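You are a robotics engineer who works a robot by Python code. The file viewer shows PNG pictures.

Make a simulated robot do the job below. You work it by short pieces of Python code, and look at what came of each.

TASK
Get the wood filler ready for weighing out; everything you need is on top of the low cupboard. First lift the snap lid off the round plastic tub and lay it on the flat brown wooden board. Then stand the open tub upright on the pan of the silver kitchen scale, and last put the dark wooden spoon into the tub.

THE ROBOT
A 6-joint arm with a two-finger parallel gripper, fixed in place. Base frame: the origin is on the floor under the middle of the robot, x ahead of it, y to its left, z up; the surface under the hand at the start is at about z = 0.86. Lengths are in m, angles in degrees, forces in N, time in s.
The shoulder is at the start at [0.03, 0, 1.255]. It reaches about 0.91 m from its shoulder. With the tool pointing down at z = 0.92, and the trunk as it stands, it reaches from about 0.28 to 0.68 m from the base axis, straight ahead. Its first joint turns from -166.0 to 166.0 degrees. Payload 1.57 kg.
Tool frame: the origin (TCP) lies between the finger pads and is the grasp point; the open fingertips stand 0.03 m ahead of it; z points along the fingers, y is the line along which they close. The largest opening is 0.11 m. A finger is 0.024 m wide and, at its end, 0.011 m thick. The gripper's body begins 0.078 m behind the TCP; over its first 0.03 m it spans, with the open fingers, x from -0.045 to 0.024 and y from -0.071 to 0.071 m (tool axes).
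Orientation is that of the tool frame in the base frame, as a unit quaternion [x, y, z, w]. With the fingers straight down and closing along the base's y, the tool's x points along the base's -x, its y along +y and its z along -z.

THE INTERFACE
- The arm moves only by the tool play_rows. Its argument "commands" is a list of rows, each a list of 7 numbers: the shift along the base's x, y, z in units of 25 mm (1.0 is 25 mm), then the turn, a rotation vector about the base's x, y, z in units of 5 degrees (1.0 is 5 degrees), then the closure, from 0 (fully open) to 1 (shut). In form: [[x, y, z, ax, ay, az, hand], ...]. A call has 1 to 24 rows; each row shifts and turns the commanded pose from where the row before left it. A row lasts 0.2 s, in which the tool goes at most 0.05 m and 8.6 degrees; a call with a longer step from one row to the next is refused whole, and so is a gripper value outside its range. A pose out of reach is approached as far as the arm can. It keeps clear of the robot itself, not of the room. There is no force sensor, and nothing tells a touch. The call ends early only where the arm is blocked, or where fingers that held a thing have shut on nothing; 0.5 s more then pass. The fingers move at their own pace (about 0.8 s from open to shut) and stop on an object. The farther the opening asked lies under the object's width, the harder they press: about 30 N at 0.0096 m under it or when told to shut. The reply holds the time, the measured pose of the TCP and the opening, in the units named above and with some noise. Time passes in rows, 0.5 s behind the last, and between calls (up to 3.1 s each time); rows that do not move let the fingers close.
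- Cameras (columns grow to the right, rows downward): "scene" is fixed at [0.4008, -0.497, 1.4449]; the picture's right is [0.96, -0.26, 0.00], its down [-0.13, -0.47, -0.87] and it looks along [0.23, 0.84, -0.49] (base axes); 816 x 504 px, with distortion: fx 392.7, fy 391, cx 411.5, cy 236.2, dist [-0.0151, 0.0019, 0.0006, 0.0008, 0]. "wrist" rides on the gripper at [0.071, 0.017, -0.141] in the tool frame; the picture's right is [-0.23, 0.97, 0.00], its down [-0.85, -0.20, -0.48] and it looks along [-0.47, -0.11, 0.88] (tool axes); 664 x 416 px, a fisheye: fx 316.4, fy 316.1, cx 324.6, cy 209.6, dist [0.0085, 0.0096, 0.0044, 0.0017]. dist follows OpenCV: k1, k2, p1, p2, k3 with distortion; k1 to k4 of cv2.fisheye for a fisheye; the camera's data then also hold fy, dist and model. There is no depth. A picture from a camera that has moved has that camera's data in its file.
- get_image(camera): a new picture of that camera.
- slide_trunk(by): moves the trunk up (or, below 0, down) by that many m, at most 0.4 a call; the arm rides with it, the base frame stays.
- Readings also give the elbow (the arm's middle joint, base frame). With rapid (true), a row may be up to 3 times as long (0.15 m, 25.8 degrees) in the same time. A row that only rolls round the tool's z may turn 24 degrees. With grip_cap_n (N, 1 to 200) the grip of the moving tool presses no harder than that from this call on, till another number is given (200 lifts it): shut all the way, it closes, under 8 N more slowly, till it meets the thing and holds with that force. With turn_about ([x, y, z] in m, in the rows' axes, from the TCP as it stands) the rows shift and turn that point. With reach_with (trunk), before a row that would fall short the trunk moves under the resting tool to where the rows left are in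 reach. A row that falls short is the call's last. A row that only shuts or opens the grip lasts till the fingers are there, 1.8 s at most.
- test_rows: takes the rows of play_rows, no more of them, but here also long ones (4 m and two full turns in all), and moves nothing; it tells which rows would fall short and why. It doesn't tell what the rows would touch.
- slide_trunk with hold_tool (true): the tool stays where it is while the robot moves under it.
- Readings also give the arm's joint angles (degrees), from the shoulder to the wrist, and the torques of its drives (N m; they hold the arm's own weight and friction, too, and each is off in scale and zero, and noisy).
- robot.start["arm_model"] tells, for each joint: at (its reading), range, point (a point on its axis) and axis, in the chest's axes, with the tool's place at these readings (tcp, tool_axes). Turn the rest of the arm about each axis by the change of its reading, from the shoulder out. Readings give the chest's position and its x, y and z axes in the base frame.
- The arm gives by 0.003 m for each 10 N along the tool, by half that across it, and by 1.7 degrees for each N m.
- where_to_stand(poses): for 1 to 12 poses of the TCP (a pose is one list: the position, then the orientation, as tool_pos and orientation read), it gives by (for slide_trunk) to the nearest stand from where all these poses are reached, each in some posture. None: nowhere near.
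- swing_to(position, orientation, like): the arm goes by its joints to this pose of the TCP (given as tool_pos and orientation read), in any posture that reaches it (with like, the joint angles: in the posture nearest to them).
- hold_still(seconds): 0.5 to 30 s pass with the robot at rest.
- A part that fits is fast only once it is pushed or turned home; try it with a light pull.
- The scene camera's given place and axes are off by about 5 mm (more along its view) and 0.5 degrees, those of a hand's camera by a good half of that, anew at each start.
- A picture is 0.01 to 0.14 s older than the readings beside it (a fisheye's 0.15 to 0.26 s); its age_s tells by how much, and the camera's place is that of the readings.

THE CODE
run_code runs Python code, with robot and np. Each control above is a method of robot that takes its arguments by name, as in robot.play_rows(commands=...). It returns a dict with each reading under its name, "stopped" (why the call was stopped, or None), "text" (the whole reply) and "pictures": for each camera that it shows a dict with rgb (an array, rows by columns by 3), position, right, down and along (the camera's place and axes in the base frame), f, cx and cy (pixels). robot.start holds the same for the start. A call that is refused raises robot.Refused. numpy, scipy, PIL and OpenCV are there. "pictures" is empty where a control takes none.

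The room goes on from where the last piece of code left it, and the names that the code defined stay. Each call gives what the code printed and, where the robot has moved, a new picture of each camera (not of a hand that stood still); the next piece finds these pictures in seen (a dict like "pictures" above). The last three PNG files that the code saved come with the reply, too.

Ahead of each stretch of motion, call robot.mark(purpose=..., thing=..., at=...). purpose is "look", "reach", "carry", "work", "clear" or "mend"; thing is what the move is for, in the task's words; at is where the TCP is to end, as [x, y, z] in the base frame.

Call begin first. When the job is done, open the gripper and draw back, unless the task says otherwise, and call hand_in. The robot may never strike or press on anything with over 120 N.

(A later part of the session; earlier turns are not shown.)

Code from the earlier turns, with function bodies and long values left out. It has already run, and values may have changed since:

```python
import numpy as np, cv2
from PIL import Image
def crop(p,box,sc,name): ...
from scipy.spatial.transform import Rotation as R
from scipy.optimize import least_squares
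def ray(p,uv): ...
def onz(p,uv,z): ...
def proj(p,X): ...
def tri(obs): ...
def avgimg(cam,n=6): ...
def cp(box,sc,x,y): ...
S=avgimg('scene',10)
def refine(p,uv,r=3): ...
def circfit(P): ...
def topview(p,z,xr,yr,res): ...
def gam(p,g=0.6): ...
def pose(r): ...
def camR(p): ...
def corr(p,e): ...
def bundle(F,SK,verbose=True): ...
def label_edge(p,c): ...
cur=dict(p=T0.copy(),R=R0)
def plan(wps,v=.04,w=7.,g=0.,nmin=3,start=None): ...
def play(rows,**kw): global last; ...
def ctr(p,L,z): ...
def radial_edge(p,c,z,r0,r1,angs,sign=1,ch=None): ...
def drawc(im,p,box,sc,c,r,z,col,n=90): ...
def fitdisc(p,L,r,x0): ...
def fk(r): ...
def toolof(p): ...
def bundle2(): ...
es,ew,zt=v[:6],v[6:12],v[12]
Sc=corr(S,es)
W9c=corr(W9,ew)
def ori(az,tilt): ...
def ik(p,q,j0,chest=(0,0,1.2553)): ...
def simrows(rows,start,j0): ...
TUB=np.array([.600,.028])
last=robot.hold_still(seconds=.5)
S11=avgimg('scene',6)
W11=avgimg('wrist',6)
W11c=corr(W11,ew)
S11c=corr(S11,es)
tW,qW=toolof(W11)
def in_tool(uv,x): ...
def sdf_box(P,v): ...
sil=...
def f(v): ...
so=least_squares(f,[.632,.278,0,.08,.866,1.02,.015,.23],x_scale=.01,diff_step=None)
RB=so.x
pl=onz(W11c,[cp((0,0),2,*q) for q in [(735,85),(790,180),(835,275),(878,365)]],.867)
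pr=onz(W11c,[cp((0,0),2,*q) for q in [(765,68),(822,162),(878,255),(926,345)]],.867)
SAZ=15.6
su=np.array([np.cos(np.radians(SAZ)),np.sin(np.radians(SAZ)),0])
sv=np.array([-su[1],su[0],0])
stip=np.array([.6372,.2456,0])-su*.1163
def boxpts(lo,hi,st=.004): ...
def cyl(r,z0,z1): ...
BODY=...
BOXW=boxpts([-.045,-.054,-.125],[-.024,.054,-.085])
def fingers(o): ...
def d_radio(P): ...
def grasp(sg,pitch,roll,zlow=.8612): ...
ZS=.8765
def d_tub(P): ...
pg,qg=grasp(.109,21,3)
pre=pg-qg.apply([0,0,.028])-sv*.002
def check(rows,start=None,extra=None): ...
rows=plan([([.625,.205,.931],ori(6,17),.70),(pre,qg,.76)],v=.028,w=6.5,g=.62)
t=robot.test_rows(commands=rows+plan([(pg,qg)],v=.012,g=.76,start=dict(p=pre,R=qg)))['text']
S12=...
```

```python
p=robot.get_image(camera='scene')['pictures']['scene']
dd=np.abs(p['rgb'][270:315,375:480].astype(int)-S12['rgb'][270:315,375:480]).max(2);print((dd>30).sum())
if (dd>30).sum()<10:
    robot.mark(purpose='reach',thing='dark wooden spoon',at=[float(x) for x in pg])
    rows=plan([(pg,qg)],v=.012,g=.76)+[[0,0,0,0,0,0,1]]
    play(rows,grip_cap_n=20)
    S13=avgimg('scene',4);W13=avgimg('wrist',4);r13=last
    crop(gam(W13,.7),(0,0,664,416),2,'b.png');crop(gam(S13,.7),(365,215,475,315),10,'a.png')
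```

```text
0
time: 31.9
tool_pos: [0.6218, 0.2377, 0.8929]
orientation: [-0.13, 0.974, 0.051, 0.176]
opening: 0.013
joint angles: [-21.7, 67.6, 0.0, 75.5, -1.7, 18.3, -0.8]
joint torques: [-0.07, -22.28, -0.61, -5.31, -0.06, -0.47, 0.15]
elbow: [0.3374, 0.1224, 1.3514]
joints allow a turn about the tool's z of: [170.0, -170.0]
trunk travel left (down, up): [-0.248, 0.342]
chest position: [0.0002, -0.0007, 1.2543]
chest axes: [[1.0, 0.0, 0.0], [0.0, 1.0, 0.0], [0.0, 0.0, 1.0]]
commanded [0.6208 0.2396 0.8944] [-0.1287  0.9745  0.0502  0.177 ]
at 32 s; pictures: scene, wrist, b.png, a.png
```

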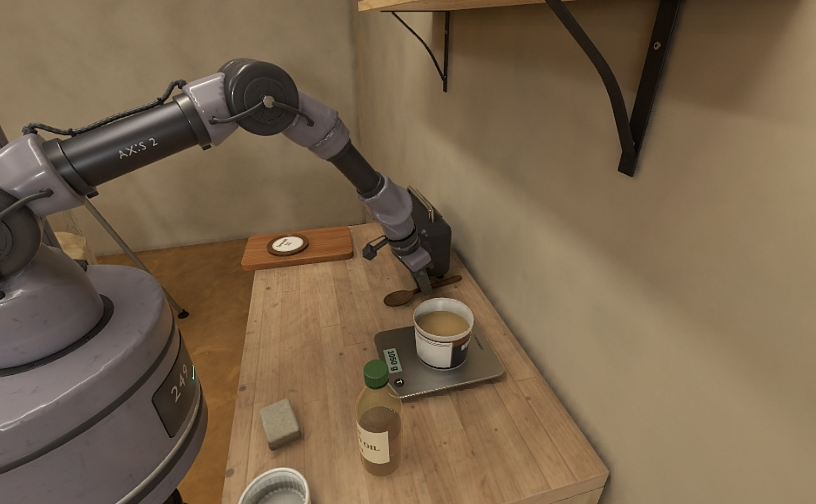

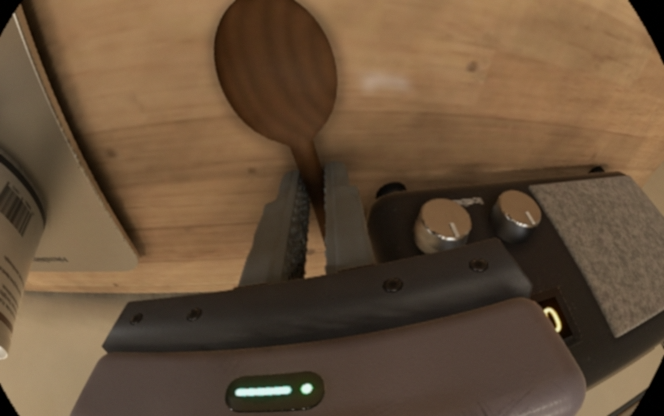

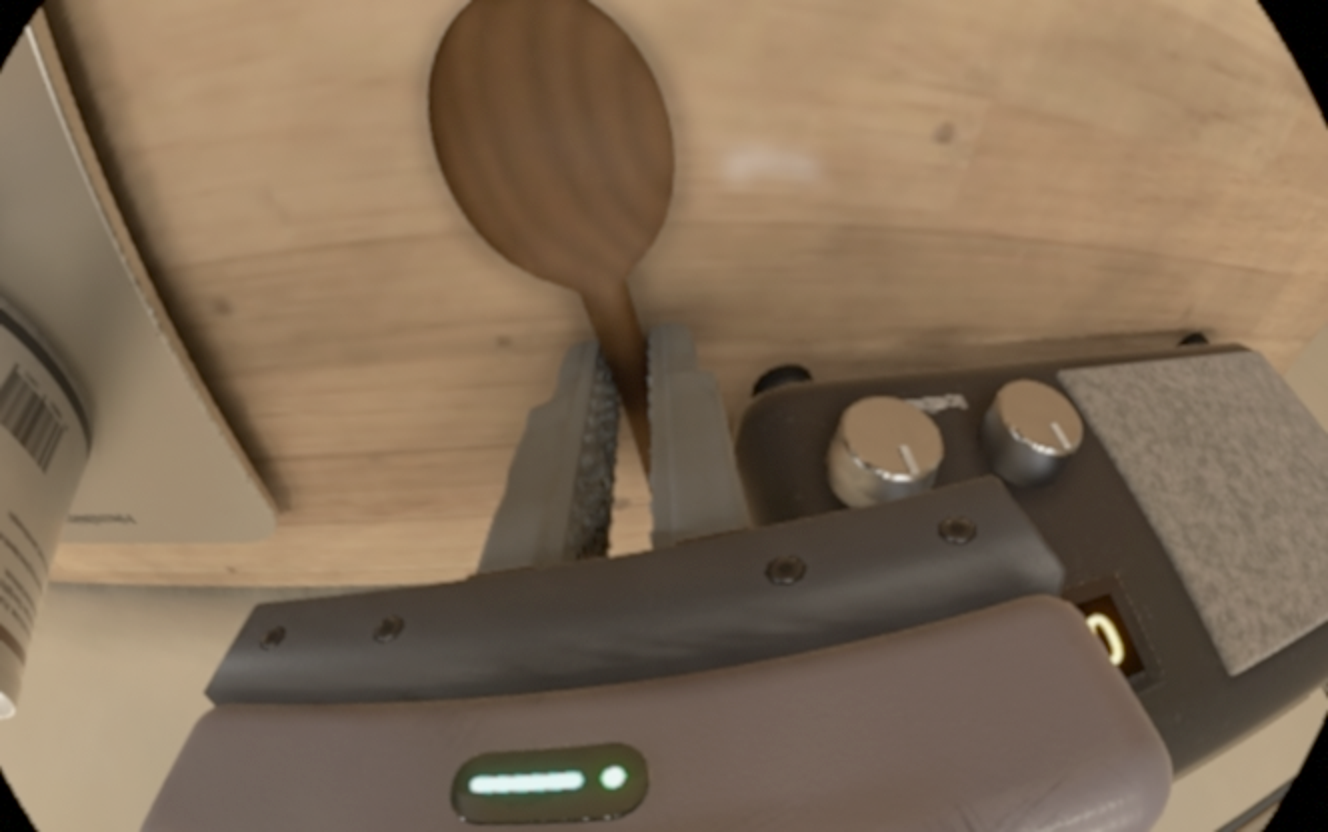

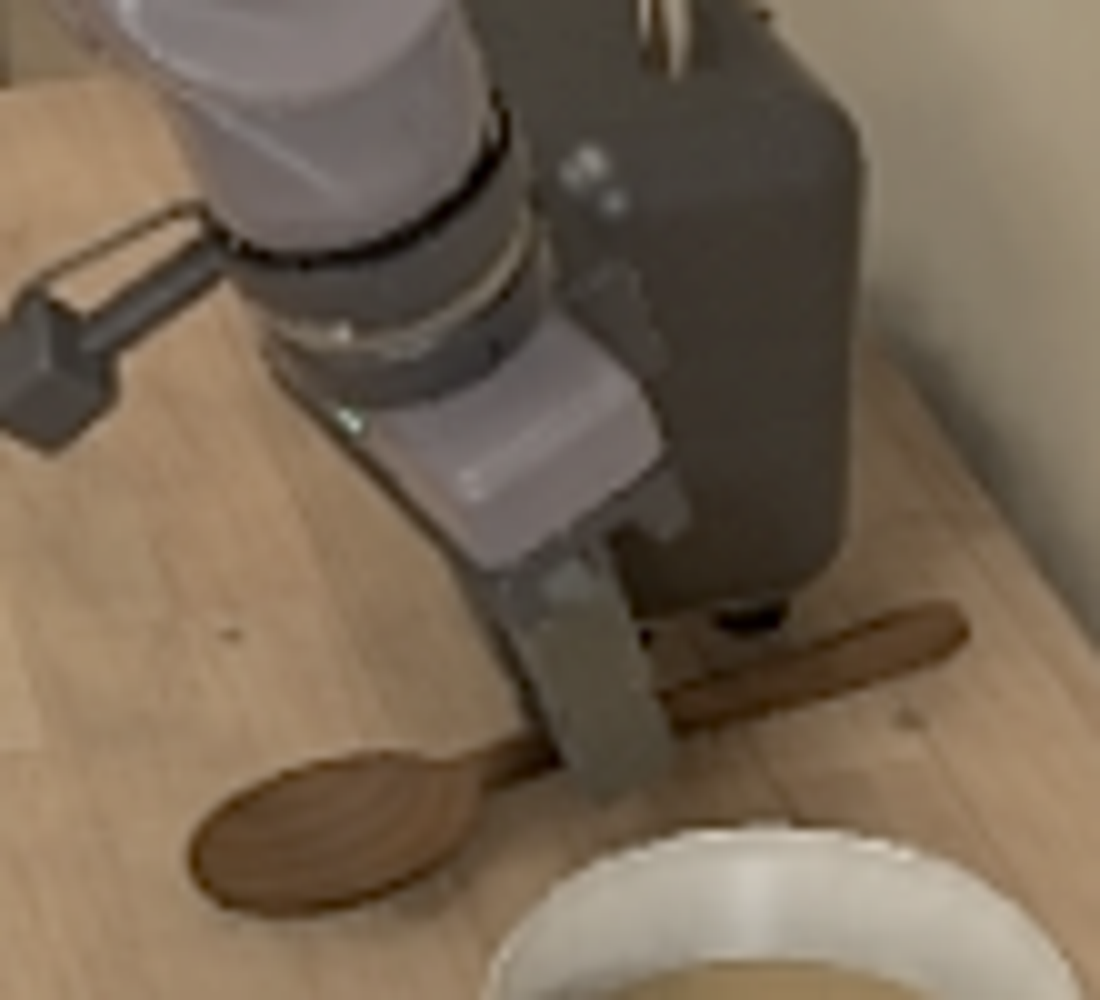

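```python
ps=[cp((360,230),6,*q) for q in [(320,520),(345,462),(410,420),(490,407),(580,420),(655,465),(685,530)]]
pw=[cp((0,0),2,*q) for q in [(5,548),(70,590),(140,608),(190,600),(208,560)]]
for z in(.964,.9665,.969): print(z,circfit(onz(Sc,ps,z)),circfit(np.vstack([onz(Sc,ps,z),onz(W11c,pw,z)])))
p9=[cp((0,0),2,*q) for q in [(288,390),(305,320),(360,268),(450,245),(310,480),(370,545),(440,576)]]
for z in(.965,.9675):print(circfit(onz(W9c,p9,z)))
print('bottom',circfit(onz(Sc,[cp((360,230),6,*q) for q in [(345,760),(385,810),(450,838),(520,843),(590,822),(635,780)]],ZS)))
# spoon points in tool frame (commanded frame)
SP=[]
for a in np.linspace(0,2*np.pi,40): SP.append(stip+su*(.0375-.0375*np.cos(a))+sv*.025*np.sin(a)+[0,0,.870])
for sg in np.linspace(.005,.07,10): SP.append(stip+su*sg+[0,0,.870-.011*np.sqrt(1-((sg-.0375)/.0375)**2)])
for sg in np.linspace(.075,.22,40):
    w=np.interp(sg,[.075,.116,.2,.22],[.0055,.006,.0103,.005]);zc=np.interp(sg,[.075,.15,.22],[.869,.867,.864])
    for a in np.linspace(0,2*np.pi,8,endpoint=False): SP.append(stip+su*sg+sv*w*np.cos(a)+[0,0,zc+.005*np.sin(a)])
pa=(np.array(r13['tool_pos'])+fk(r13)[0]+toolof(W13)[0])/3;print(pa,fk(r13)[0],toolof(W13)[0])
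pa2=pa+sv*((pg-pa)@sv)
SPT=qg.inv().apply(np.array(SP)-pa2);tipT=qg.inv().apply(stip+[0,0,.870]-pa2);print(tipT)
rel=R.from_euler('z',-SAZ,degrees=True)*qg
AZ=-40;u=np.array([np.cos(np.radians(AZ)),np.sin(np.radians(AZ))])
def so_(az,ang): return R.from_euler('z',az,degrees=True)*R.from_euler('y',-ang,degrees=True)*ori(0,21)
def at(sd,z,ang):
    q=so_(AZ,ang);return (np.r_[TUB+sd*u,z]-q.apply(tipT),q)
wp=[(pg+[-.006,-.012,.014],R.from_euler('z',-3,degrees=True)*qg),([.605,.195,.975],so_(-3,1)),([.605,.135,1.05],so_(-23,17)),([.61,.06,1.08],so_(-35,38)),at(-.026,.985,52)]
rows=plan(wp,v=.036,w=6.5,g=1)
print(len(rows));print(check(rows,extra=SPT));j=simrows(rows,cur,last['joint angles'])
st=dict(p=wp[-1][0],R=wp[-1][1]);rows2=plan([at(-.038,ZS+.006,50)],v=.02,g=1,start=st)
print(check(rows2,start=st,extra=SPT));simrows(rows2,st,j)
print(robot.test_rows(commands=rows+[list(np.sum(rows2,0)[:6])+[1]])['text'])
```

```text
0.964 (array([0.602 , 0.0285]), np.float64(0.05587294884987305), np.float64(0.0003323545785934055)) (array([0.5999, 0.0227]), np.float64(0.059144226316281634), np.float64(0.0023671337010005566))
0.9665 (array([0.601 , 0.0258]), np.float64(0.05558250514436066), np.float64(0.0003306269036212763)) (array([0.6003, 0.0249]), np.float64(0.05597428622109984), np.float64(0.0009123456553737011))
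0.969 (array([0.5999, 0.0231]), np.float64(0.05529206143885591), np.float64(0.00032889922864912135)) (array([0.6005, 0.027 ]), np.float64(0.05311419748043098), np.float64(0.0017772112944704928))
(array([0.6039, 0.0277]), np.float64(0.057173536107996734), np.float64(0.0009660867682104521))
(array([0.6026, 0.0291]), np.float64(0.056186506262618174), np.float64(0.0009494084841937643))
bottom (array([0.6013, 0.0297]), np.float64(0.05033368851296822), np.float64(0.00023538775412656332))
[0.6213 0.2386 0.8935] [0.6217 0.2383 0.8931] [0.6203 0.2399 0.8944]
[ 0.1009  0.0002 -0.0136]
16
[[ 14.  82.   5.  13. 121.   3.  33.]
 [ 23.  77.  16.  18. 113.  15.  36.]
 [ 37.  78.  38.  36. 106.  37.  39.]
 [ 51.  88.  65.  57.  99.  62.  42.]
 [ 64.  83.  88.  74.  89.  84.  43.]
 [ 78.  71. 109.  91.  81. 100.  42.]
 [ 96.  64. 128. 101.  75. 115.  43.]
 [111.  61. 146. 109.  72. 127.  45.]
 [125.  61. 160. 118.  67. 135.  48.]
 [135.  64. 171. 130.  60. 139.  51.]
 [146.  73. 182. 145.  51. 142.  54.]
 [157.  81. 190. 160.  40. 142.  58.]
 [168.  86. 192. 177.  28. 137.  63.]
 [171.  88. 175. 194.  24. 131.  69.]
 [172.  89. 165. 210.  25. 127.  74.]
 [173.  89. 161. 219.  29. 126.  77.]]
[0.6172 0.2328 0.9017] [-22.  66.   0.  78.  -4.  17.   4.] 0.0
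[0.6118 0.22   0.9214] [-22.  62.   0.  82. -13.  17.  16.] 0.0
[0.6071 0.2081 0.9479] [-22.  58.   0.  86. -25.  19.  32.] 0.0
[0.605  0.1966 0.9723] [-22.  54.   0.  88. -33.  23.  43.] 0.0
[0.605  0.1834 0.9935] [-23.  51.   0.  91. -46.  23.  60.] 0.0
[0.605  0.1699 1.0136] [-23.  48.   0.  95. -60.  24.  77.] 0.0
[0.605  0.1557 1.0316] [-24.  46.   0.  98. -71.  27.  91.] 0.0
[0.605  0.1406 1.046 ] [-24.  44.   0. 100. -81.  31. 102.] 0.0
[0.6053 0.1239 1.0569] [-24.  43.   0. 102. -91.  35. 113.] 0.0
[0.6064 0.1051 1.0671] [ -24.   43.    0.  105. -101.   41.  121.] 0.0
[0.608  0.0855 1.0753] [ -24.   43.    0.  106. -109.   47.  127.] 0.0
[0.6096 0.0663 1.0797] [ -24.   45.    0.  107. -115.   54.  132.] 0.0
[0.6107 0.0483 1.08  ] [ -23.   47.    0.  108. -122.   62.  136.] 0.0
[0.6118 0.0309 1.0793] [ -23.   50.    0.  108. -128.   70.  138.] 0.0
[0.6123 0.0207 1.0781] [ -23.   52.    0.  108. -131.   75.  139.] 0.0
[0.6125 0.0173 1.0776] [ -22.   53.    0.  107. -132.   76.  139.] 0.0
[[173.  84. 156. 221.  28. 120.  78.]
 [172.  70. 143. 220.  23. 107.  79.]
 [169.  53. 126. 219.  20.  90.  79.]
 [164.  36. 109. 218.  17.  72.  80.]
 [160.  21.  92. 217.  14.  55.  81.]
 [158.  14.  76. 217.  11.  37.  82.]
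 [158.  11.  66. 216.   9.  27.  83.]
 [158.  10.  62. 216.   7.  24.  83.]]
[0.6122 0.0176 1.0719] [ -22.   53.    0.  107. -132.   77.  139.] 0.0
[0.6113 0.0183 1.0583] [ -23.   55.    0.  106. -133.   77.  141.] 0.0
[0.6101 0.0193 1.0406] [ -23.   58.    0.  105. -133.   77.  142.] 0.0
[0.609  0.0203 1.023 ] [ -23.   60.    0.  104. -133.   77.  143.] 0.0
[0.6079 0.0212 1.0053] [ -23.   63.    0.  103. -134.   77.  144.] 0.0
[0.6067 0.0222 0.9876] [ -23.   65.    0.  102. -134.   78.  145.] 0.0
[0.606  0.0227 0.9771] [ -23.   67.    0.  101. -134.   78.  146.] 0.0
[0.6058 0.0229 0.9735] [ -23.   67.    0.  100. -134.   78.  146.] 0.0
every row is in reach
at 32 s; pictures: scene, wrist
```

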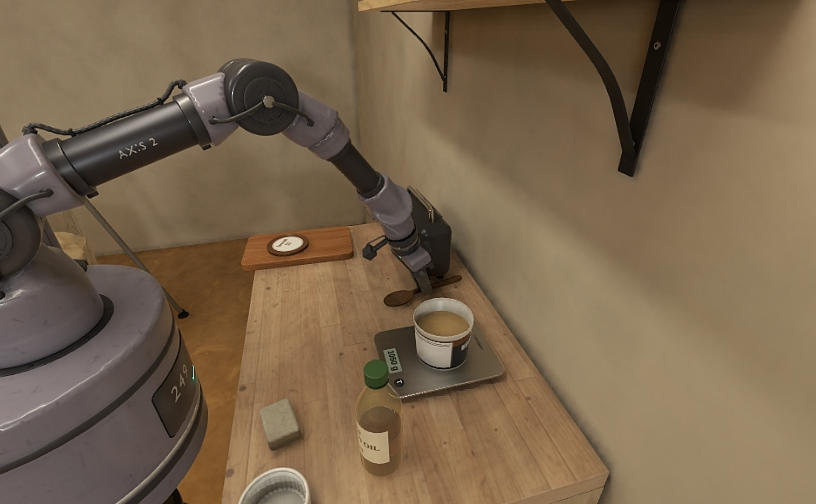

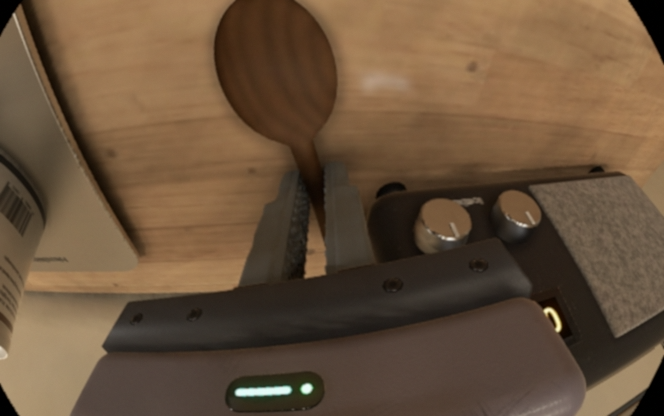

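```python
TUB=np.array([.601,.027])
wp=[(pg+[-.006,-.012,.014],R.from_euler('z',-3,degrees=True)*qg),([.605,.195,.975],so_(-3,1)),([.605,.135,1.05],so_(-23,17)),([.61,.06,1.082],so_(-35,38)),at(-.029,.985,50),at(-.028,.958,52)]
rows=plan(wp,v=.036,w=6.5,g=1);print(len(rows),check(rows,extra=SPT)[1:].min(0))
robot.mark(purpose='carry',thing='dark wooden spoon',at=[float(x) for x in at(-.038,ZS+.006,50)[0]])
play(rows)
S14=avgimg('scene',4);W14=avgimg('wrist',4);r14=last
def overlay(p,box,sc,r,name,g=.75):
    pc=corr(p,es if p['model']!='fisheye' else ew)
    t,q=(toolof(p) if p['model']=='fisheye' else fk(r))
    im=cv2.resize(gam(p,g)[box[1]:box[3],box[0]:box[2]],None,fx=sc,fy=sc,interpolation=cv2.INTER_CUBIC)
    for uv in (proj(pc,t+q.apply(SPT[:50].tolist()+SPT[50::20].tolist()))-box[:2]+.5)*sc: cv2.circle(im,(int(uv[0]),int(uv[1])),2,(0,255,0),-1)
    drawc(im,pc,box[:2],sc,TUB,.055,.9665,(0,0,255),50)
    Image.fromarray(im).save(name)
overlay(W14,(0,0,664,416),2,r14,'a.png');overlay(S14,(320,200,560,410),5,r14,'b.png')
```

```text
16 [23. 61. 17. 18. 23. 15. 36.]
time: 35.4
tool_pos: [0.6116, 0.0189, 1.051]
orientation: [0.274, 0.755, -0.205, 0.56]
opening: 0.013
joint angles: [-22.4, 56.9, 0.0, 105.4, -133.2, 77.6, 140.8]
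joint torques: [0.18, -19.86, -0.24, -3.94, -0.34, 0.76, 0.11]
elbow: [0.314, 0.1165, 1.4124]
joints allow a turn about the tool's z of: [30.0, -310.0]
trunk travel left (down, up): [-0.248, 0.342]
chest position: [0.0003, -0.0008, 1.2543]
chest axes: [[1.0, 0.0, -0.0001], [0.0, 1.0, 0.0001], [0.0001, -0.0001, 1.0]]
commanded [0.612  0.0176 1.0506] [ 0.2749  0.7554 -0.2034  0.559 ]
at 35 s; pictures: scene, wrist, a.png, b.png
```

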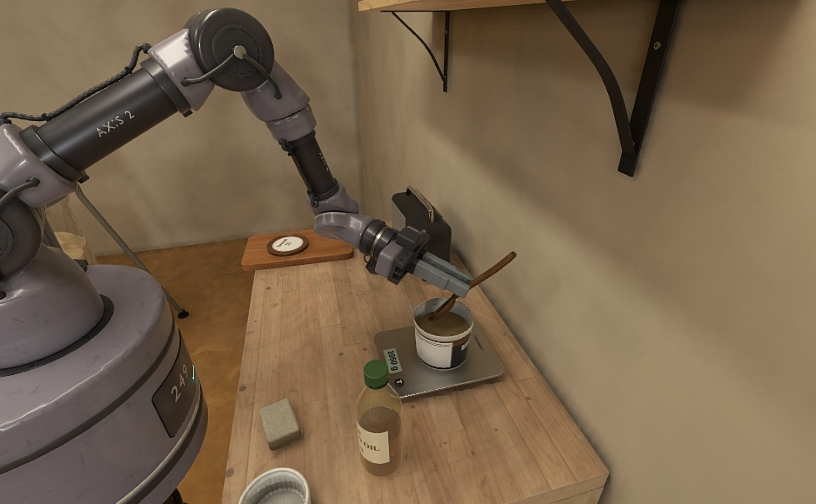

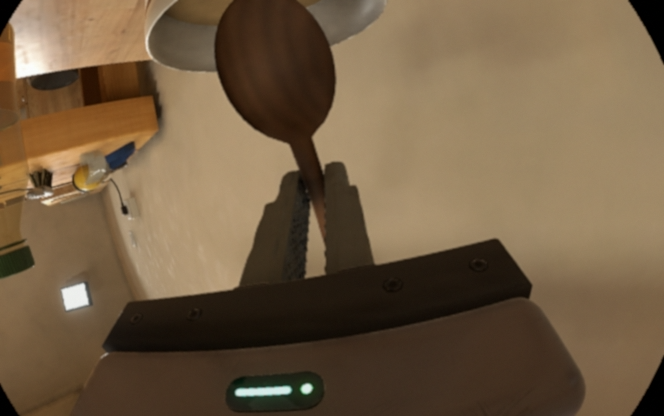

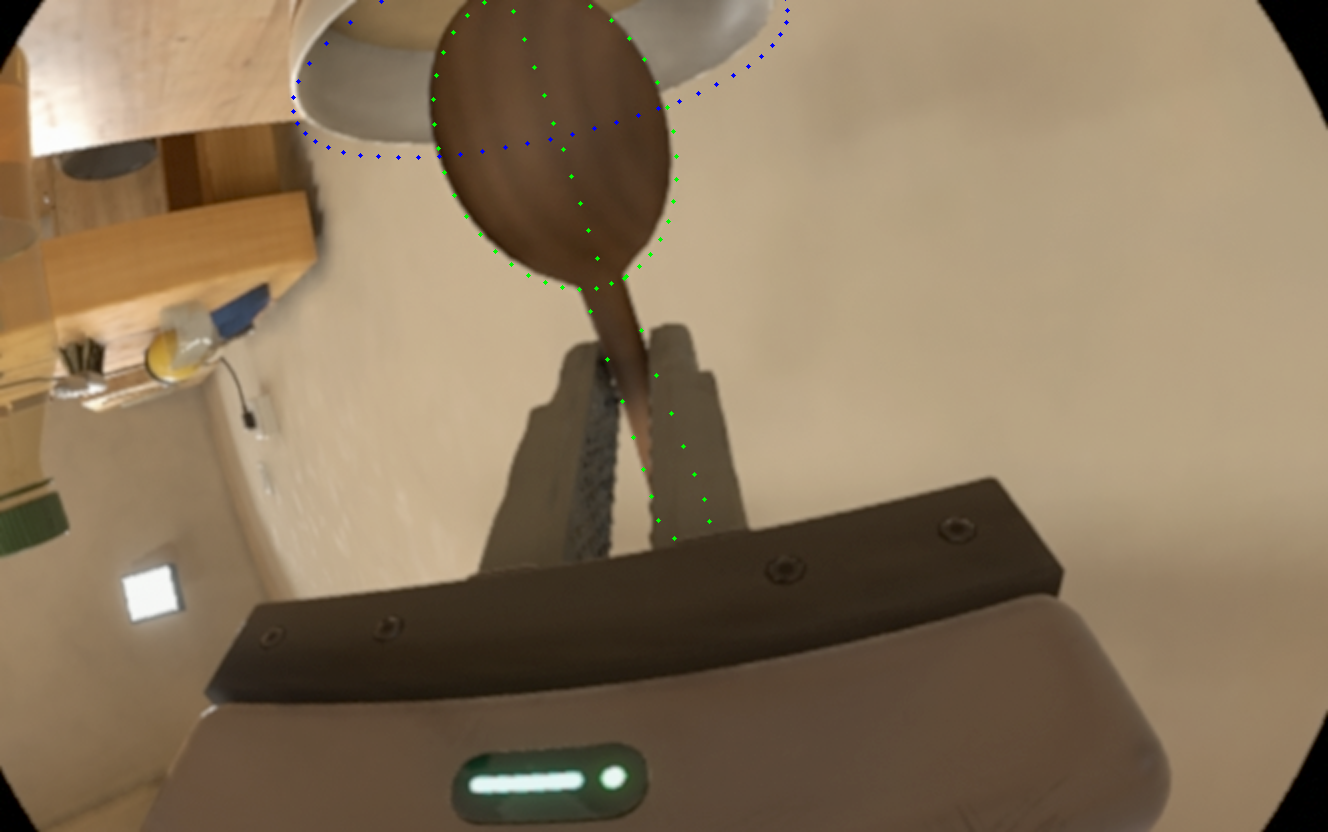

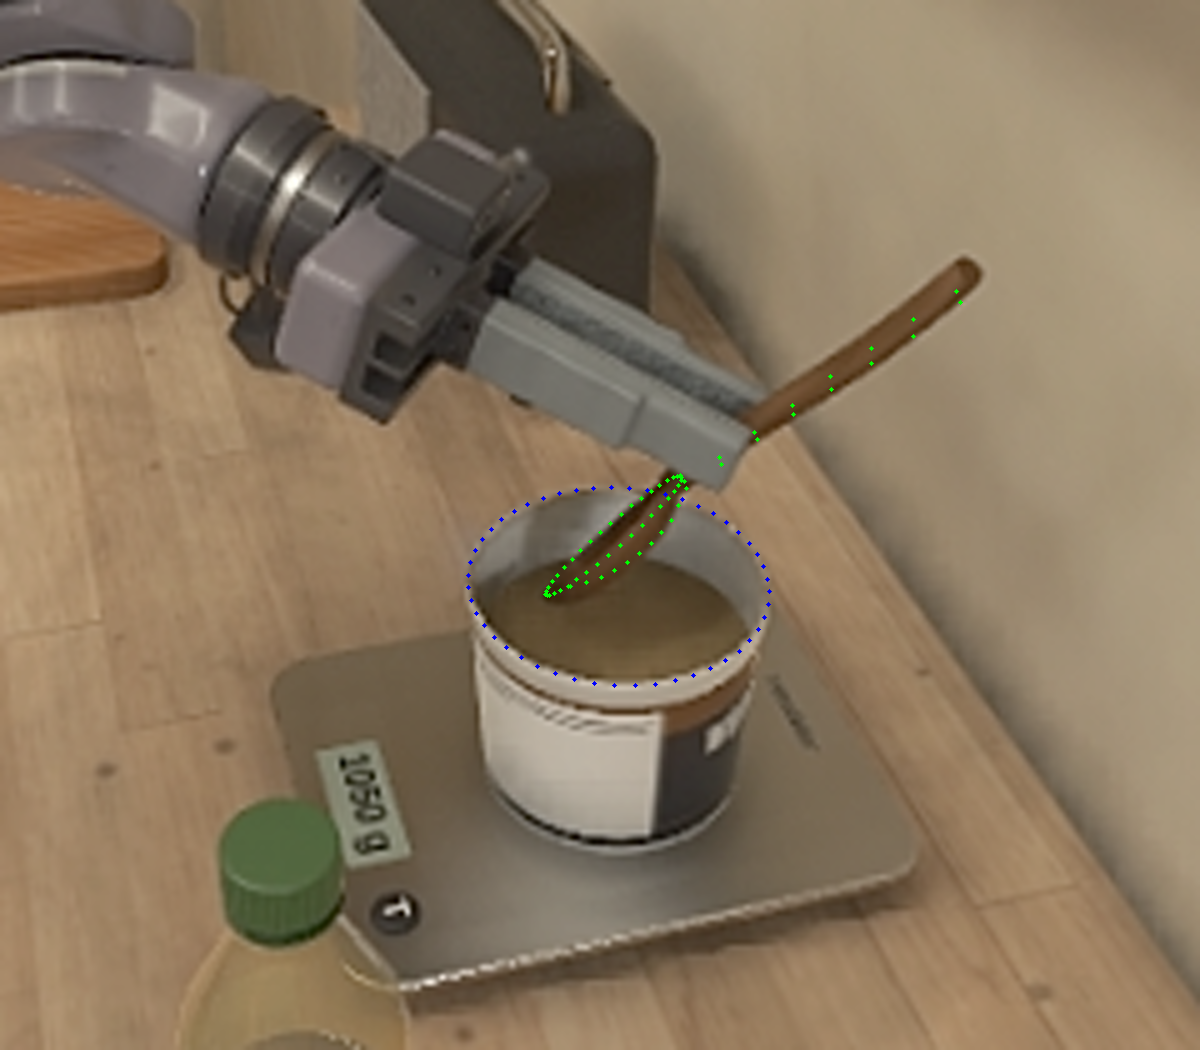

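```python
rows=plan([at(-.033,.928,52)],v=.012,g=1);print(len(rows))
play(rows)
S15=avgimg('scene',4);W15=avgimg('wrist',4);r15=last
overlay(W15,(0,0,664,416),2,r15,'a.png');crop(gam(S15,.75),(360,240,540,410),6,'b.png')
```

```text
5
time: 36.7
tool_pos: [0.6079, 0.021, 1.0202]
orientation: [0.275, 0.755, -0.206, 0.558]
opening: 0.013
joint angles: [-23.0, 61.3, 0.0, 103.8, -134.2, 79.0, 142.9]
joint torques: [0.45, -20.08, -0.21, -3.06, -0.23, 0.77, 0.08]
elbow: [0.3198, 0.124, 1.3892]
joints allow a turn about the tool's z of: [30.0, -310.0]
trunk travel left (down, up): [-0.248, 0.342]
chest position: [0.0001, -0.0007, 1.2543]
chest axes: [[1.0, 0.0, 0.0001], [0.0, 1.0, 0.0], [-0.0001, 0.0, 1.0]]
commanded [0.6082 0.0208 1.0206] [ 0.2749  0.7554 -0.2034  0.559 ]
at 37 s; pictures: scene, wrist, a.png, b.png
```

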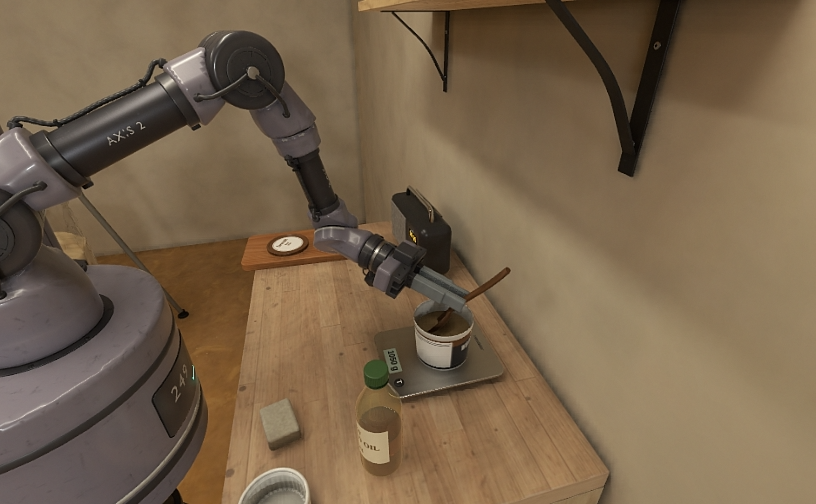

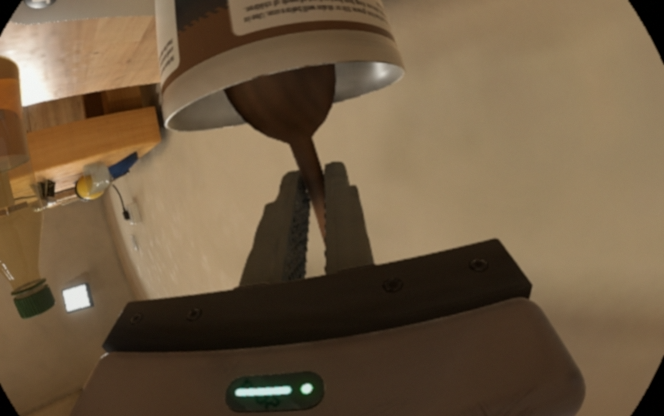

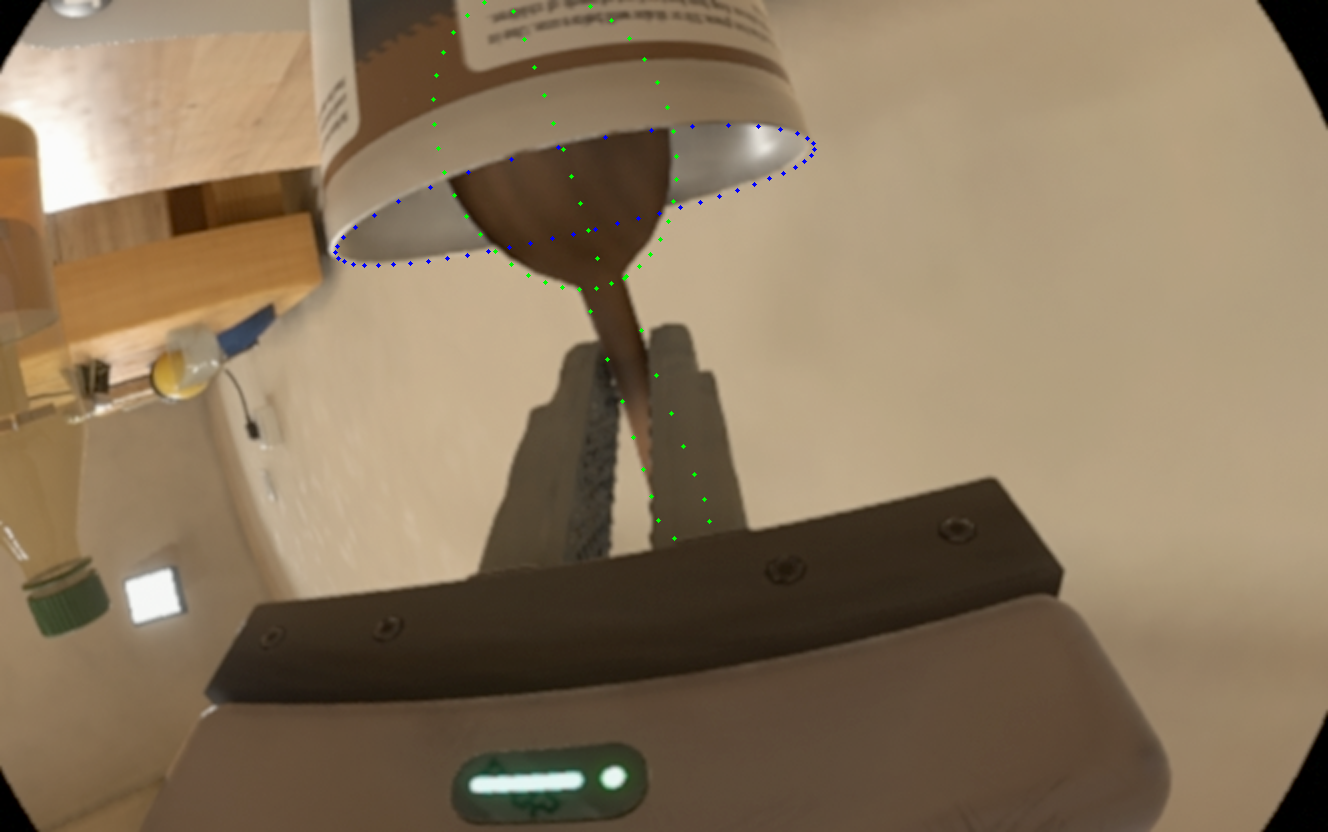

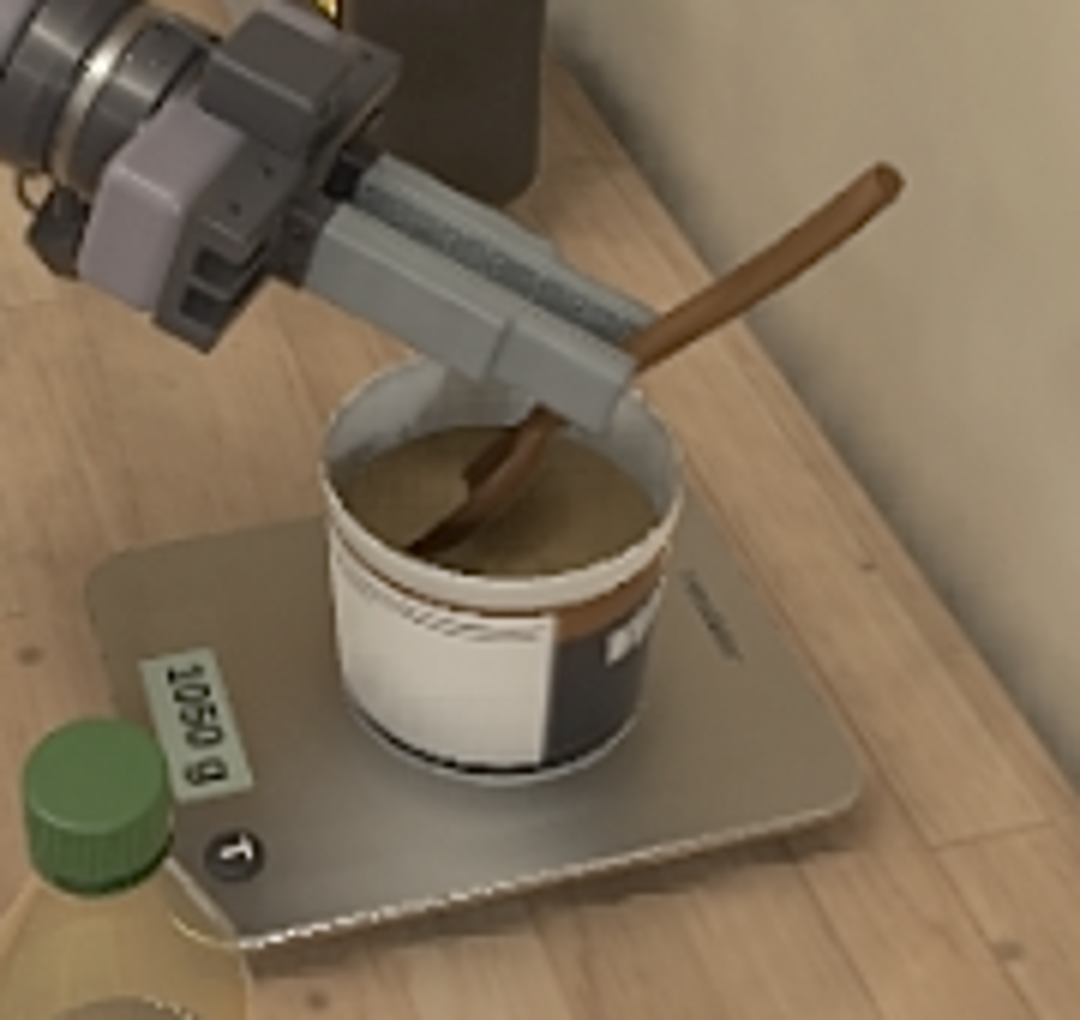

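```python
tg=at(-.0395,ZS+.006,48.5)
rows=plan([tg],v=.012,g=1);print(len(rows),check(rows,extra=SPT)[-1],check([[0,0,0,0,0,0,.8]],start=dict(p=tg[0],R=tg[1])))
robot.mark(purpose='carry',thing='dark wooden spoon',at=[float(x) for x in tg[0]])
play(rows)
S16=avgimg('scene',4);W16=avgimg('wrist',4);r16=last
overlay(W16,(0,0,664,416),2,r16,'a.png');overlay(S16,(360,240,540,410),6,r16,'b.png')
```

```text
7 [158.   9.  65. 216.   5.  24.  80.] [[158.   7.  65.]]
time: 38.5
tool_pos: [0.6081, 0.0217, 0.9722]
orientation: [0.282, 0.773, -0.194, 0.534]
opening: 0.0127
joint angles: [-22.5, 66.5, 0.0, 100.4, -133.4, 75.0, 146.1]
joint torques: [-0.07, -19.18, -0.75, -2.96, -0.34, 0.85, 0.16]
elbow: [0.3363, 0.1261, 1.3578]
joints allow a turn about the tool's z of: [20.0, -310.0]
trunk travel left (down, up): [-0.248, 0.342]
chest position: [0.0002, -0.0007, 1.2544]
chest axes: [[1.0, 0.0, 0.0], [0.0, 1.0, 0.0], [0.0, 0.0, 1.0]]
commanded [0.6075 0.0214 0.9723] [ 0.281   0.7721 -0.195   0.5356]
at 38 s; pictures: scene, wrist, a.png, b.png
```

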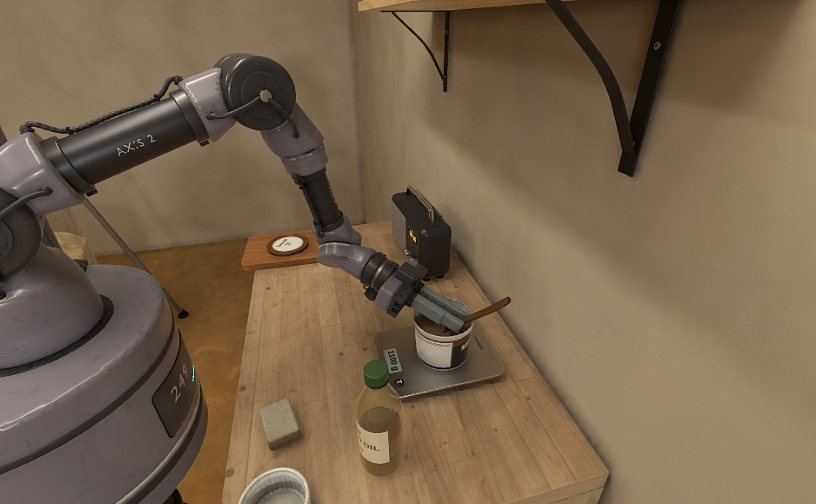

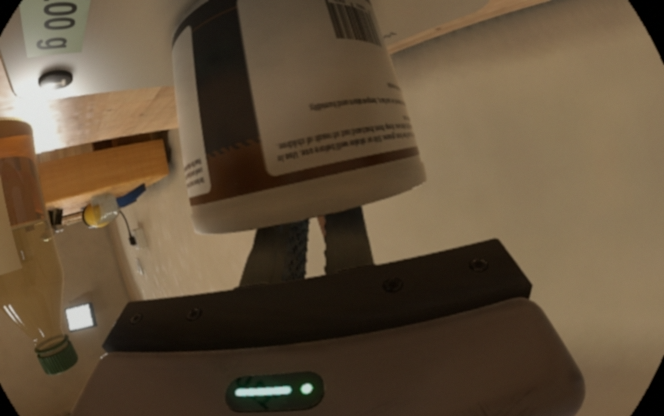

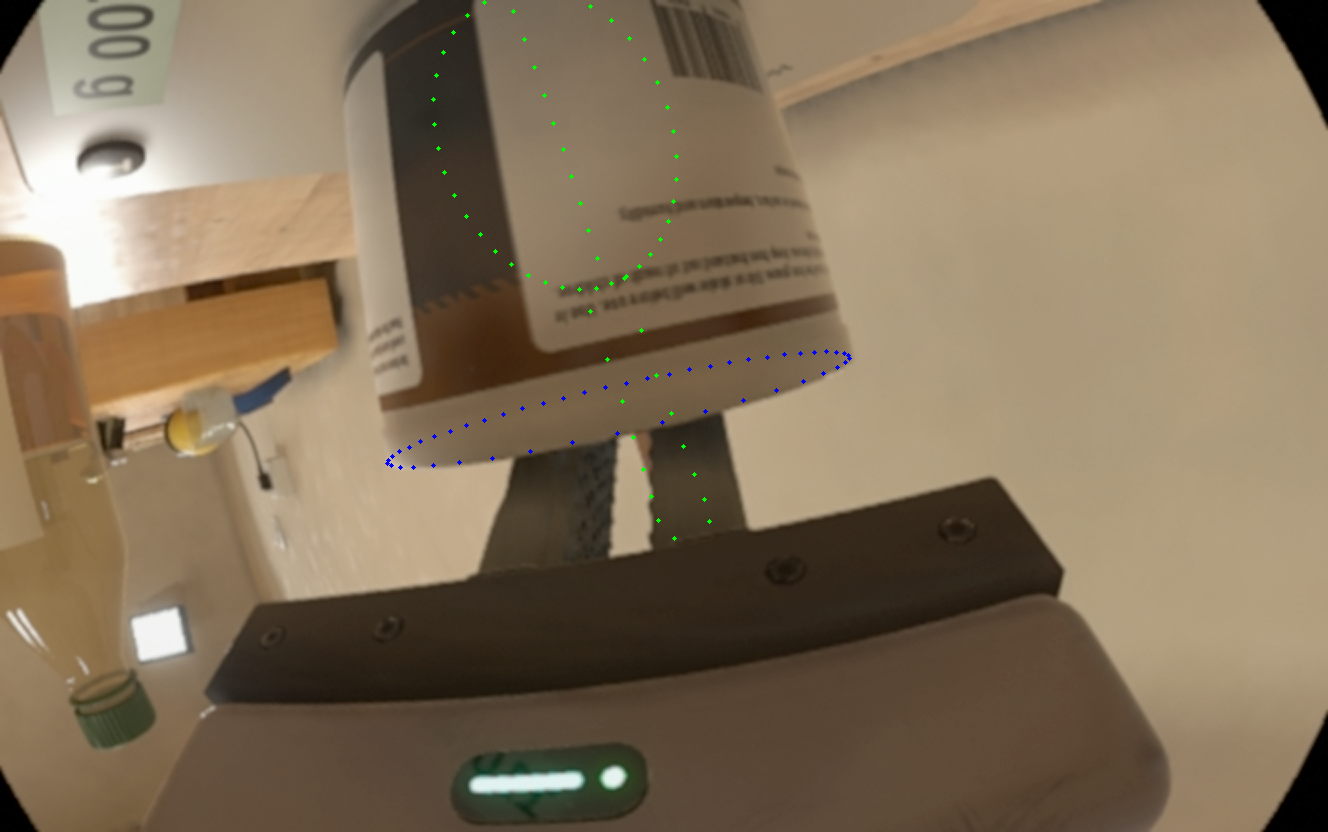

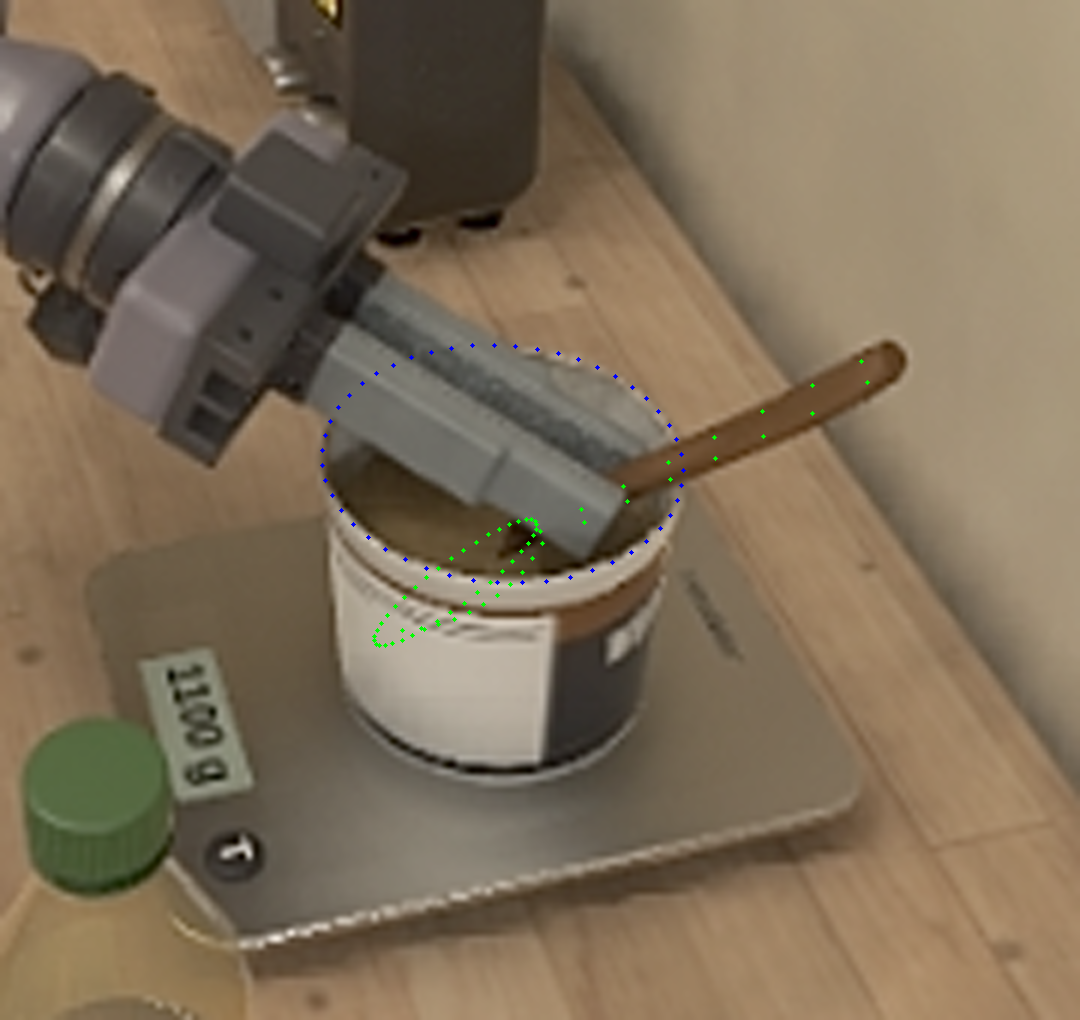

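```python
p0=cur['p'].copy();u3=np.r_[u,0]
end=p0-u3*.13+[0,0,.14]
rows=[[0,0,0,0,0,0,.79]]+plan([(p0-u3*.02+[0,0,.025],None,.79),(p0-u3*.06+[0,0,.07],so_(AZ,45),.5),(end,so_(AZ,35),0)],v=.032,g=.79)
print(check(rows));t=robot.test_rows(commands=rows)['text'];print(t)
if 'every row' in t:
    robot.mark(purpose='clear',thing='dark wooden spoon',at=[float(x) for x in end])
    play(rows)
    S17=avgimg('scene',4);W17=avgimg('wrist',4);r17=last
    crop(gam(W17,.8),(0,0,664,416),2,'a.png');crop(gam(S17,.75),(360,240,540,410),6,'b.png')
```

```text
[[158.   7.  65.]
 [158.   9.  68.]
 [158.  18.  78.]
 [160.  25.  97.]
 [163.  36. 122.]
 [168.  52. 148.]
 [172.  73. 176.]
 [169.  96. 200.]
 [171. 118. 216.]
 [171. 130. 224.]]
every row is in reach
time: 41.3
tool_pos: [0.5094, 0.1048, 1.1132]
orientation: [0.301, 0.83, -0.161, 0.441]
opening: 0.11
joint angles: [-35.9, 34.8, 0.0, 118.7, -102.3, 63.0, 130.5]
joint torques: [0.4, -15.07, -0.15, -4.68, -0.42, 0.46, 0.07]
elbow: [0.2129, 0.1319, 1.5162]
joints allow a turn about the tool's z of: [40.0, -300.0]
trunk travel left (down, up): [-0.248, 0.342]
chest position: [-0.0, -0.0008, 1.2543]
chest axes: [[1.0, 0.0, 0.0001], [0.0, 1.0, 0.0001], [-0.0001, -0.0001, 1.0]]
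commanded [0.5079 0.1049 1.1123] [ 0.302   0.8297 -0.1606  0.4412]
at 41 s; pictures: scene, wrist, a.png, b.png
```

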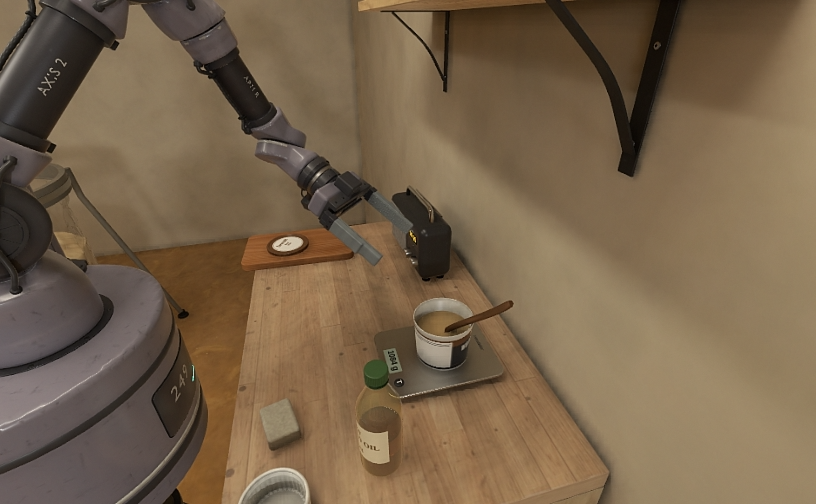

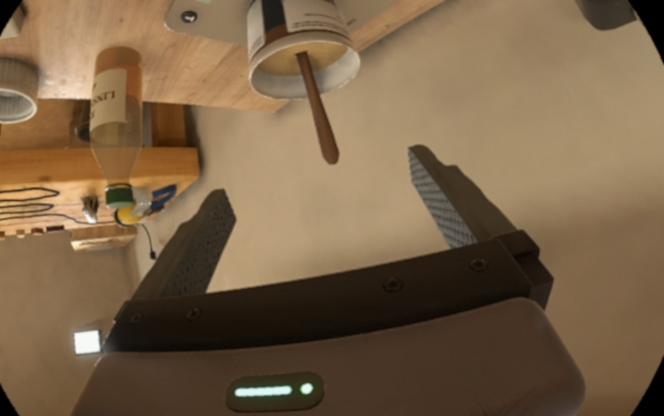

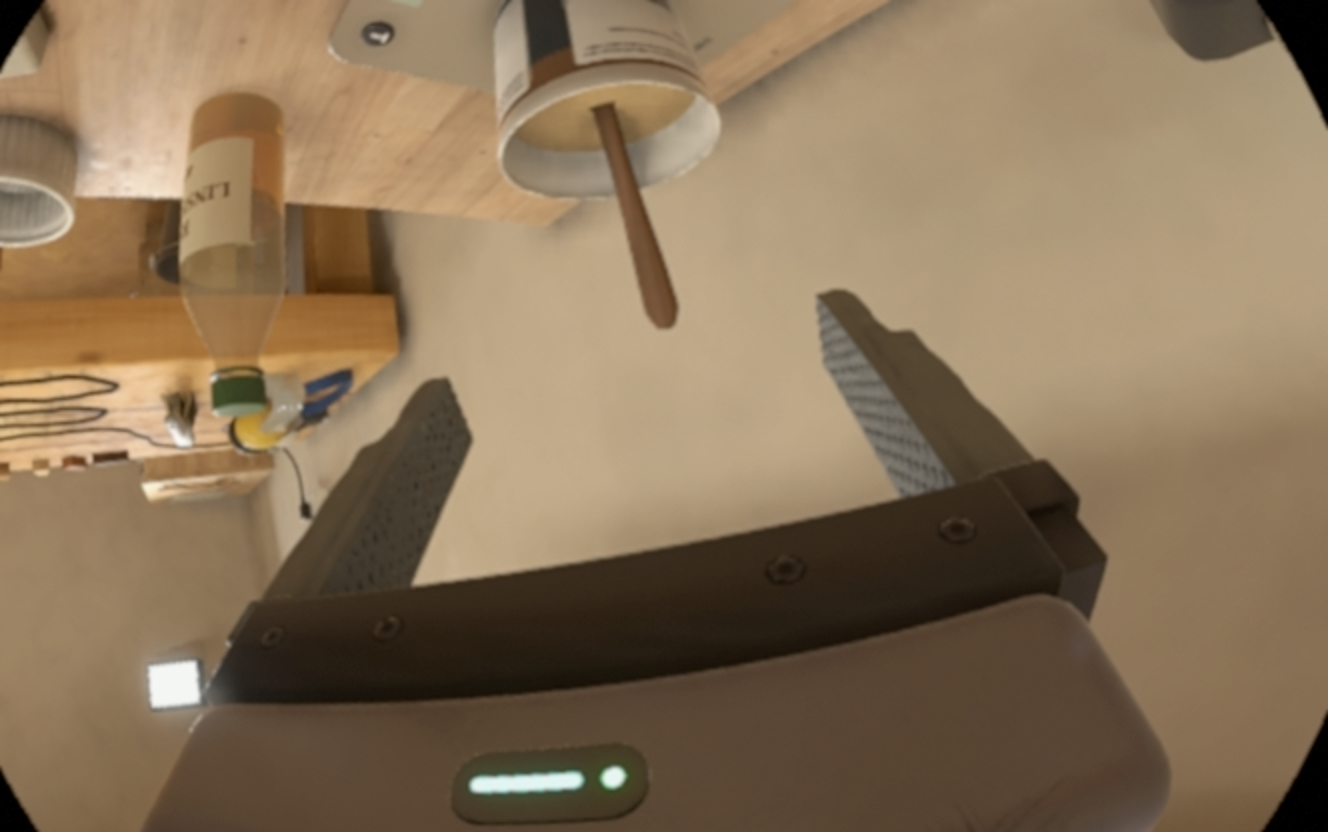

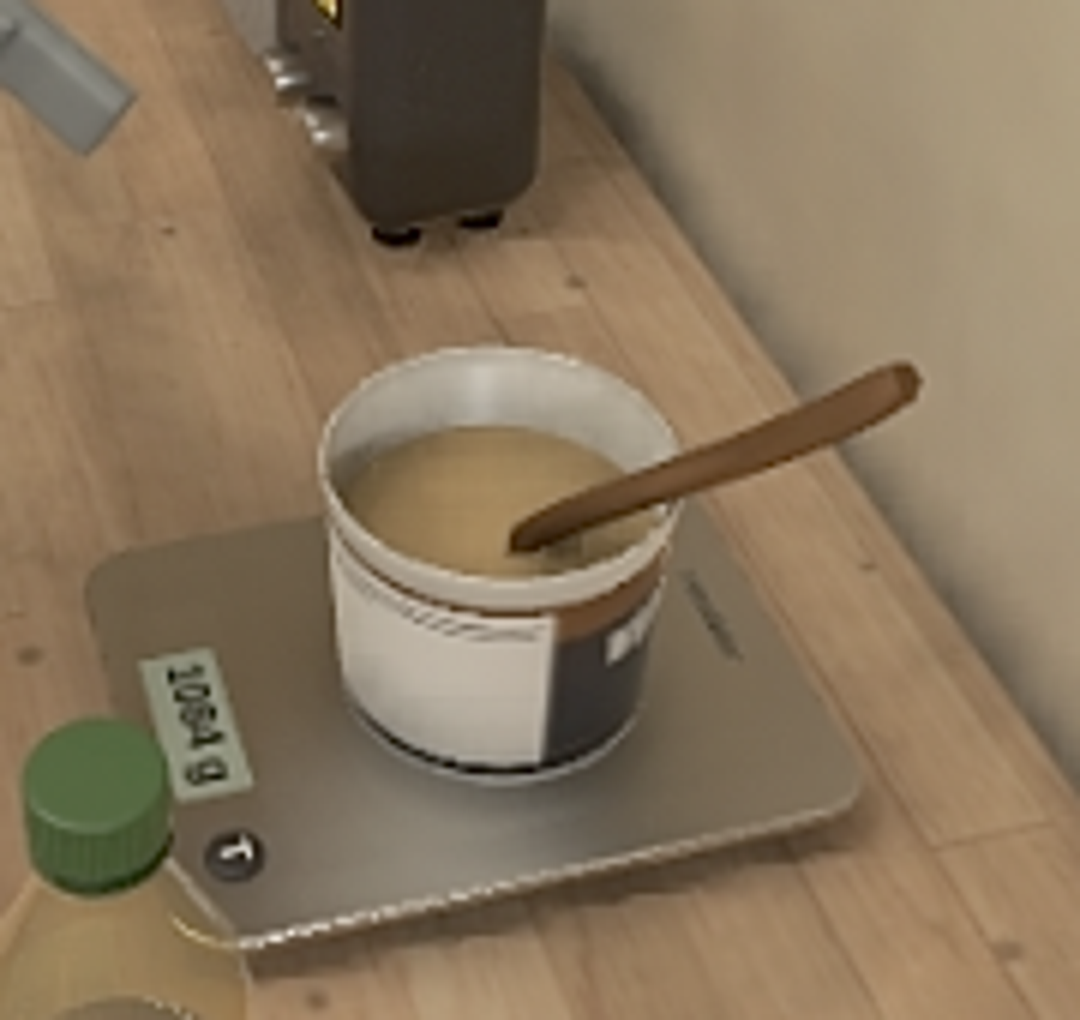

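```python
robot.hold_still(seconds=1)
S18=avgimg('scene',4)
dd=np.abs(S18['rgb'][280:400,375:530].astype(int)-S17['rgb'][280:400,375:530]).max(2);print('changed px',(dd>25).sum())
Image.fromarray(np.hstack([cv2.resize(p['rgb'][170:504,225:545],None,fx=2.5,fy=2.5,interpolation=cv2.INTER_CUBIC) for p in (S,S18)])).save('a.png')
Image.fromarray(S18['rgb'][340:382,372:414]).resize((630,630),Image.BICUBIC).rotate(75).save('b.png')
```

```text
changed px 0
at 42 s; pictures: scene, wrist, a.png, b.png
```

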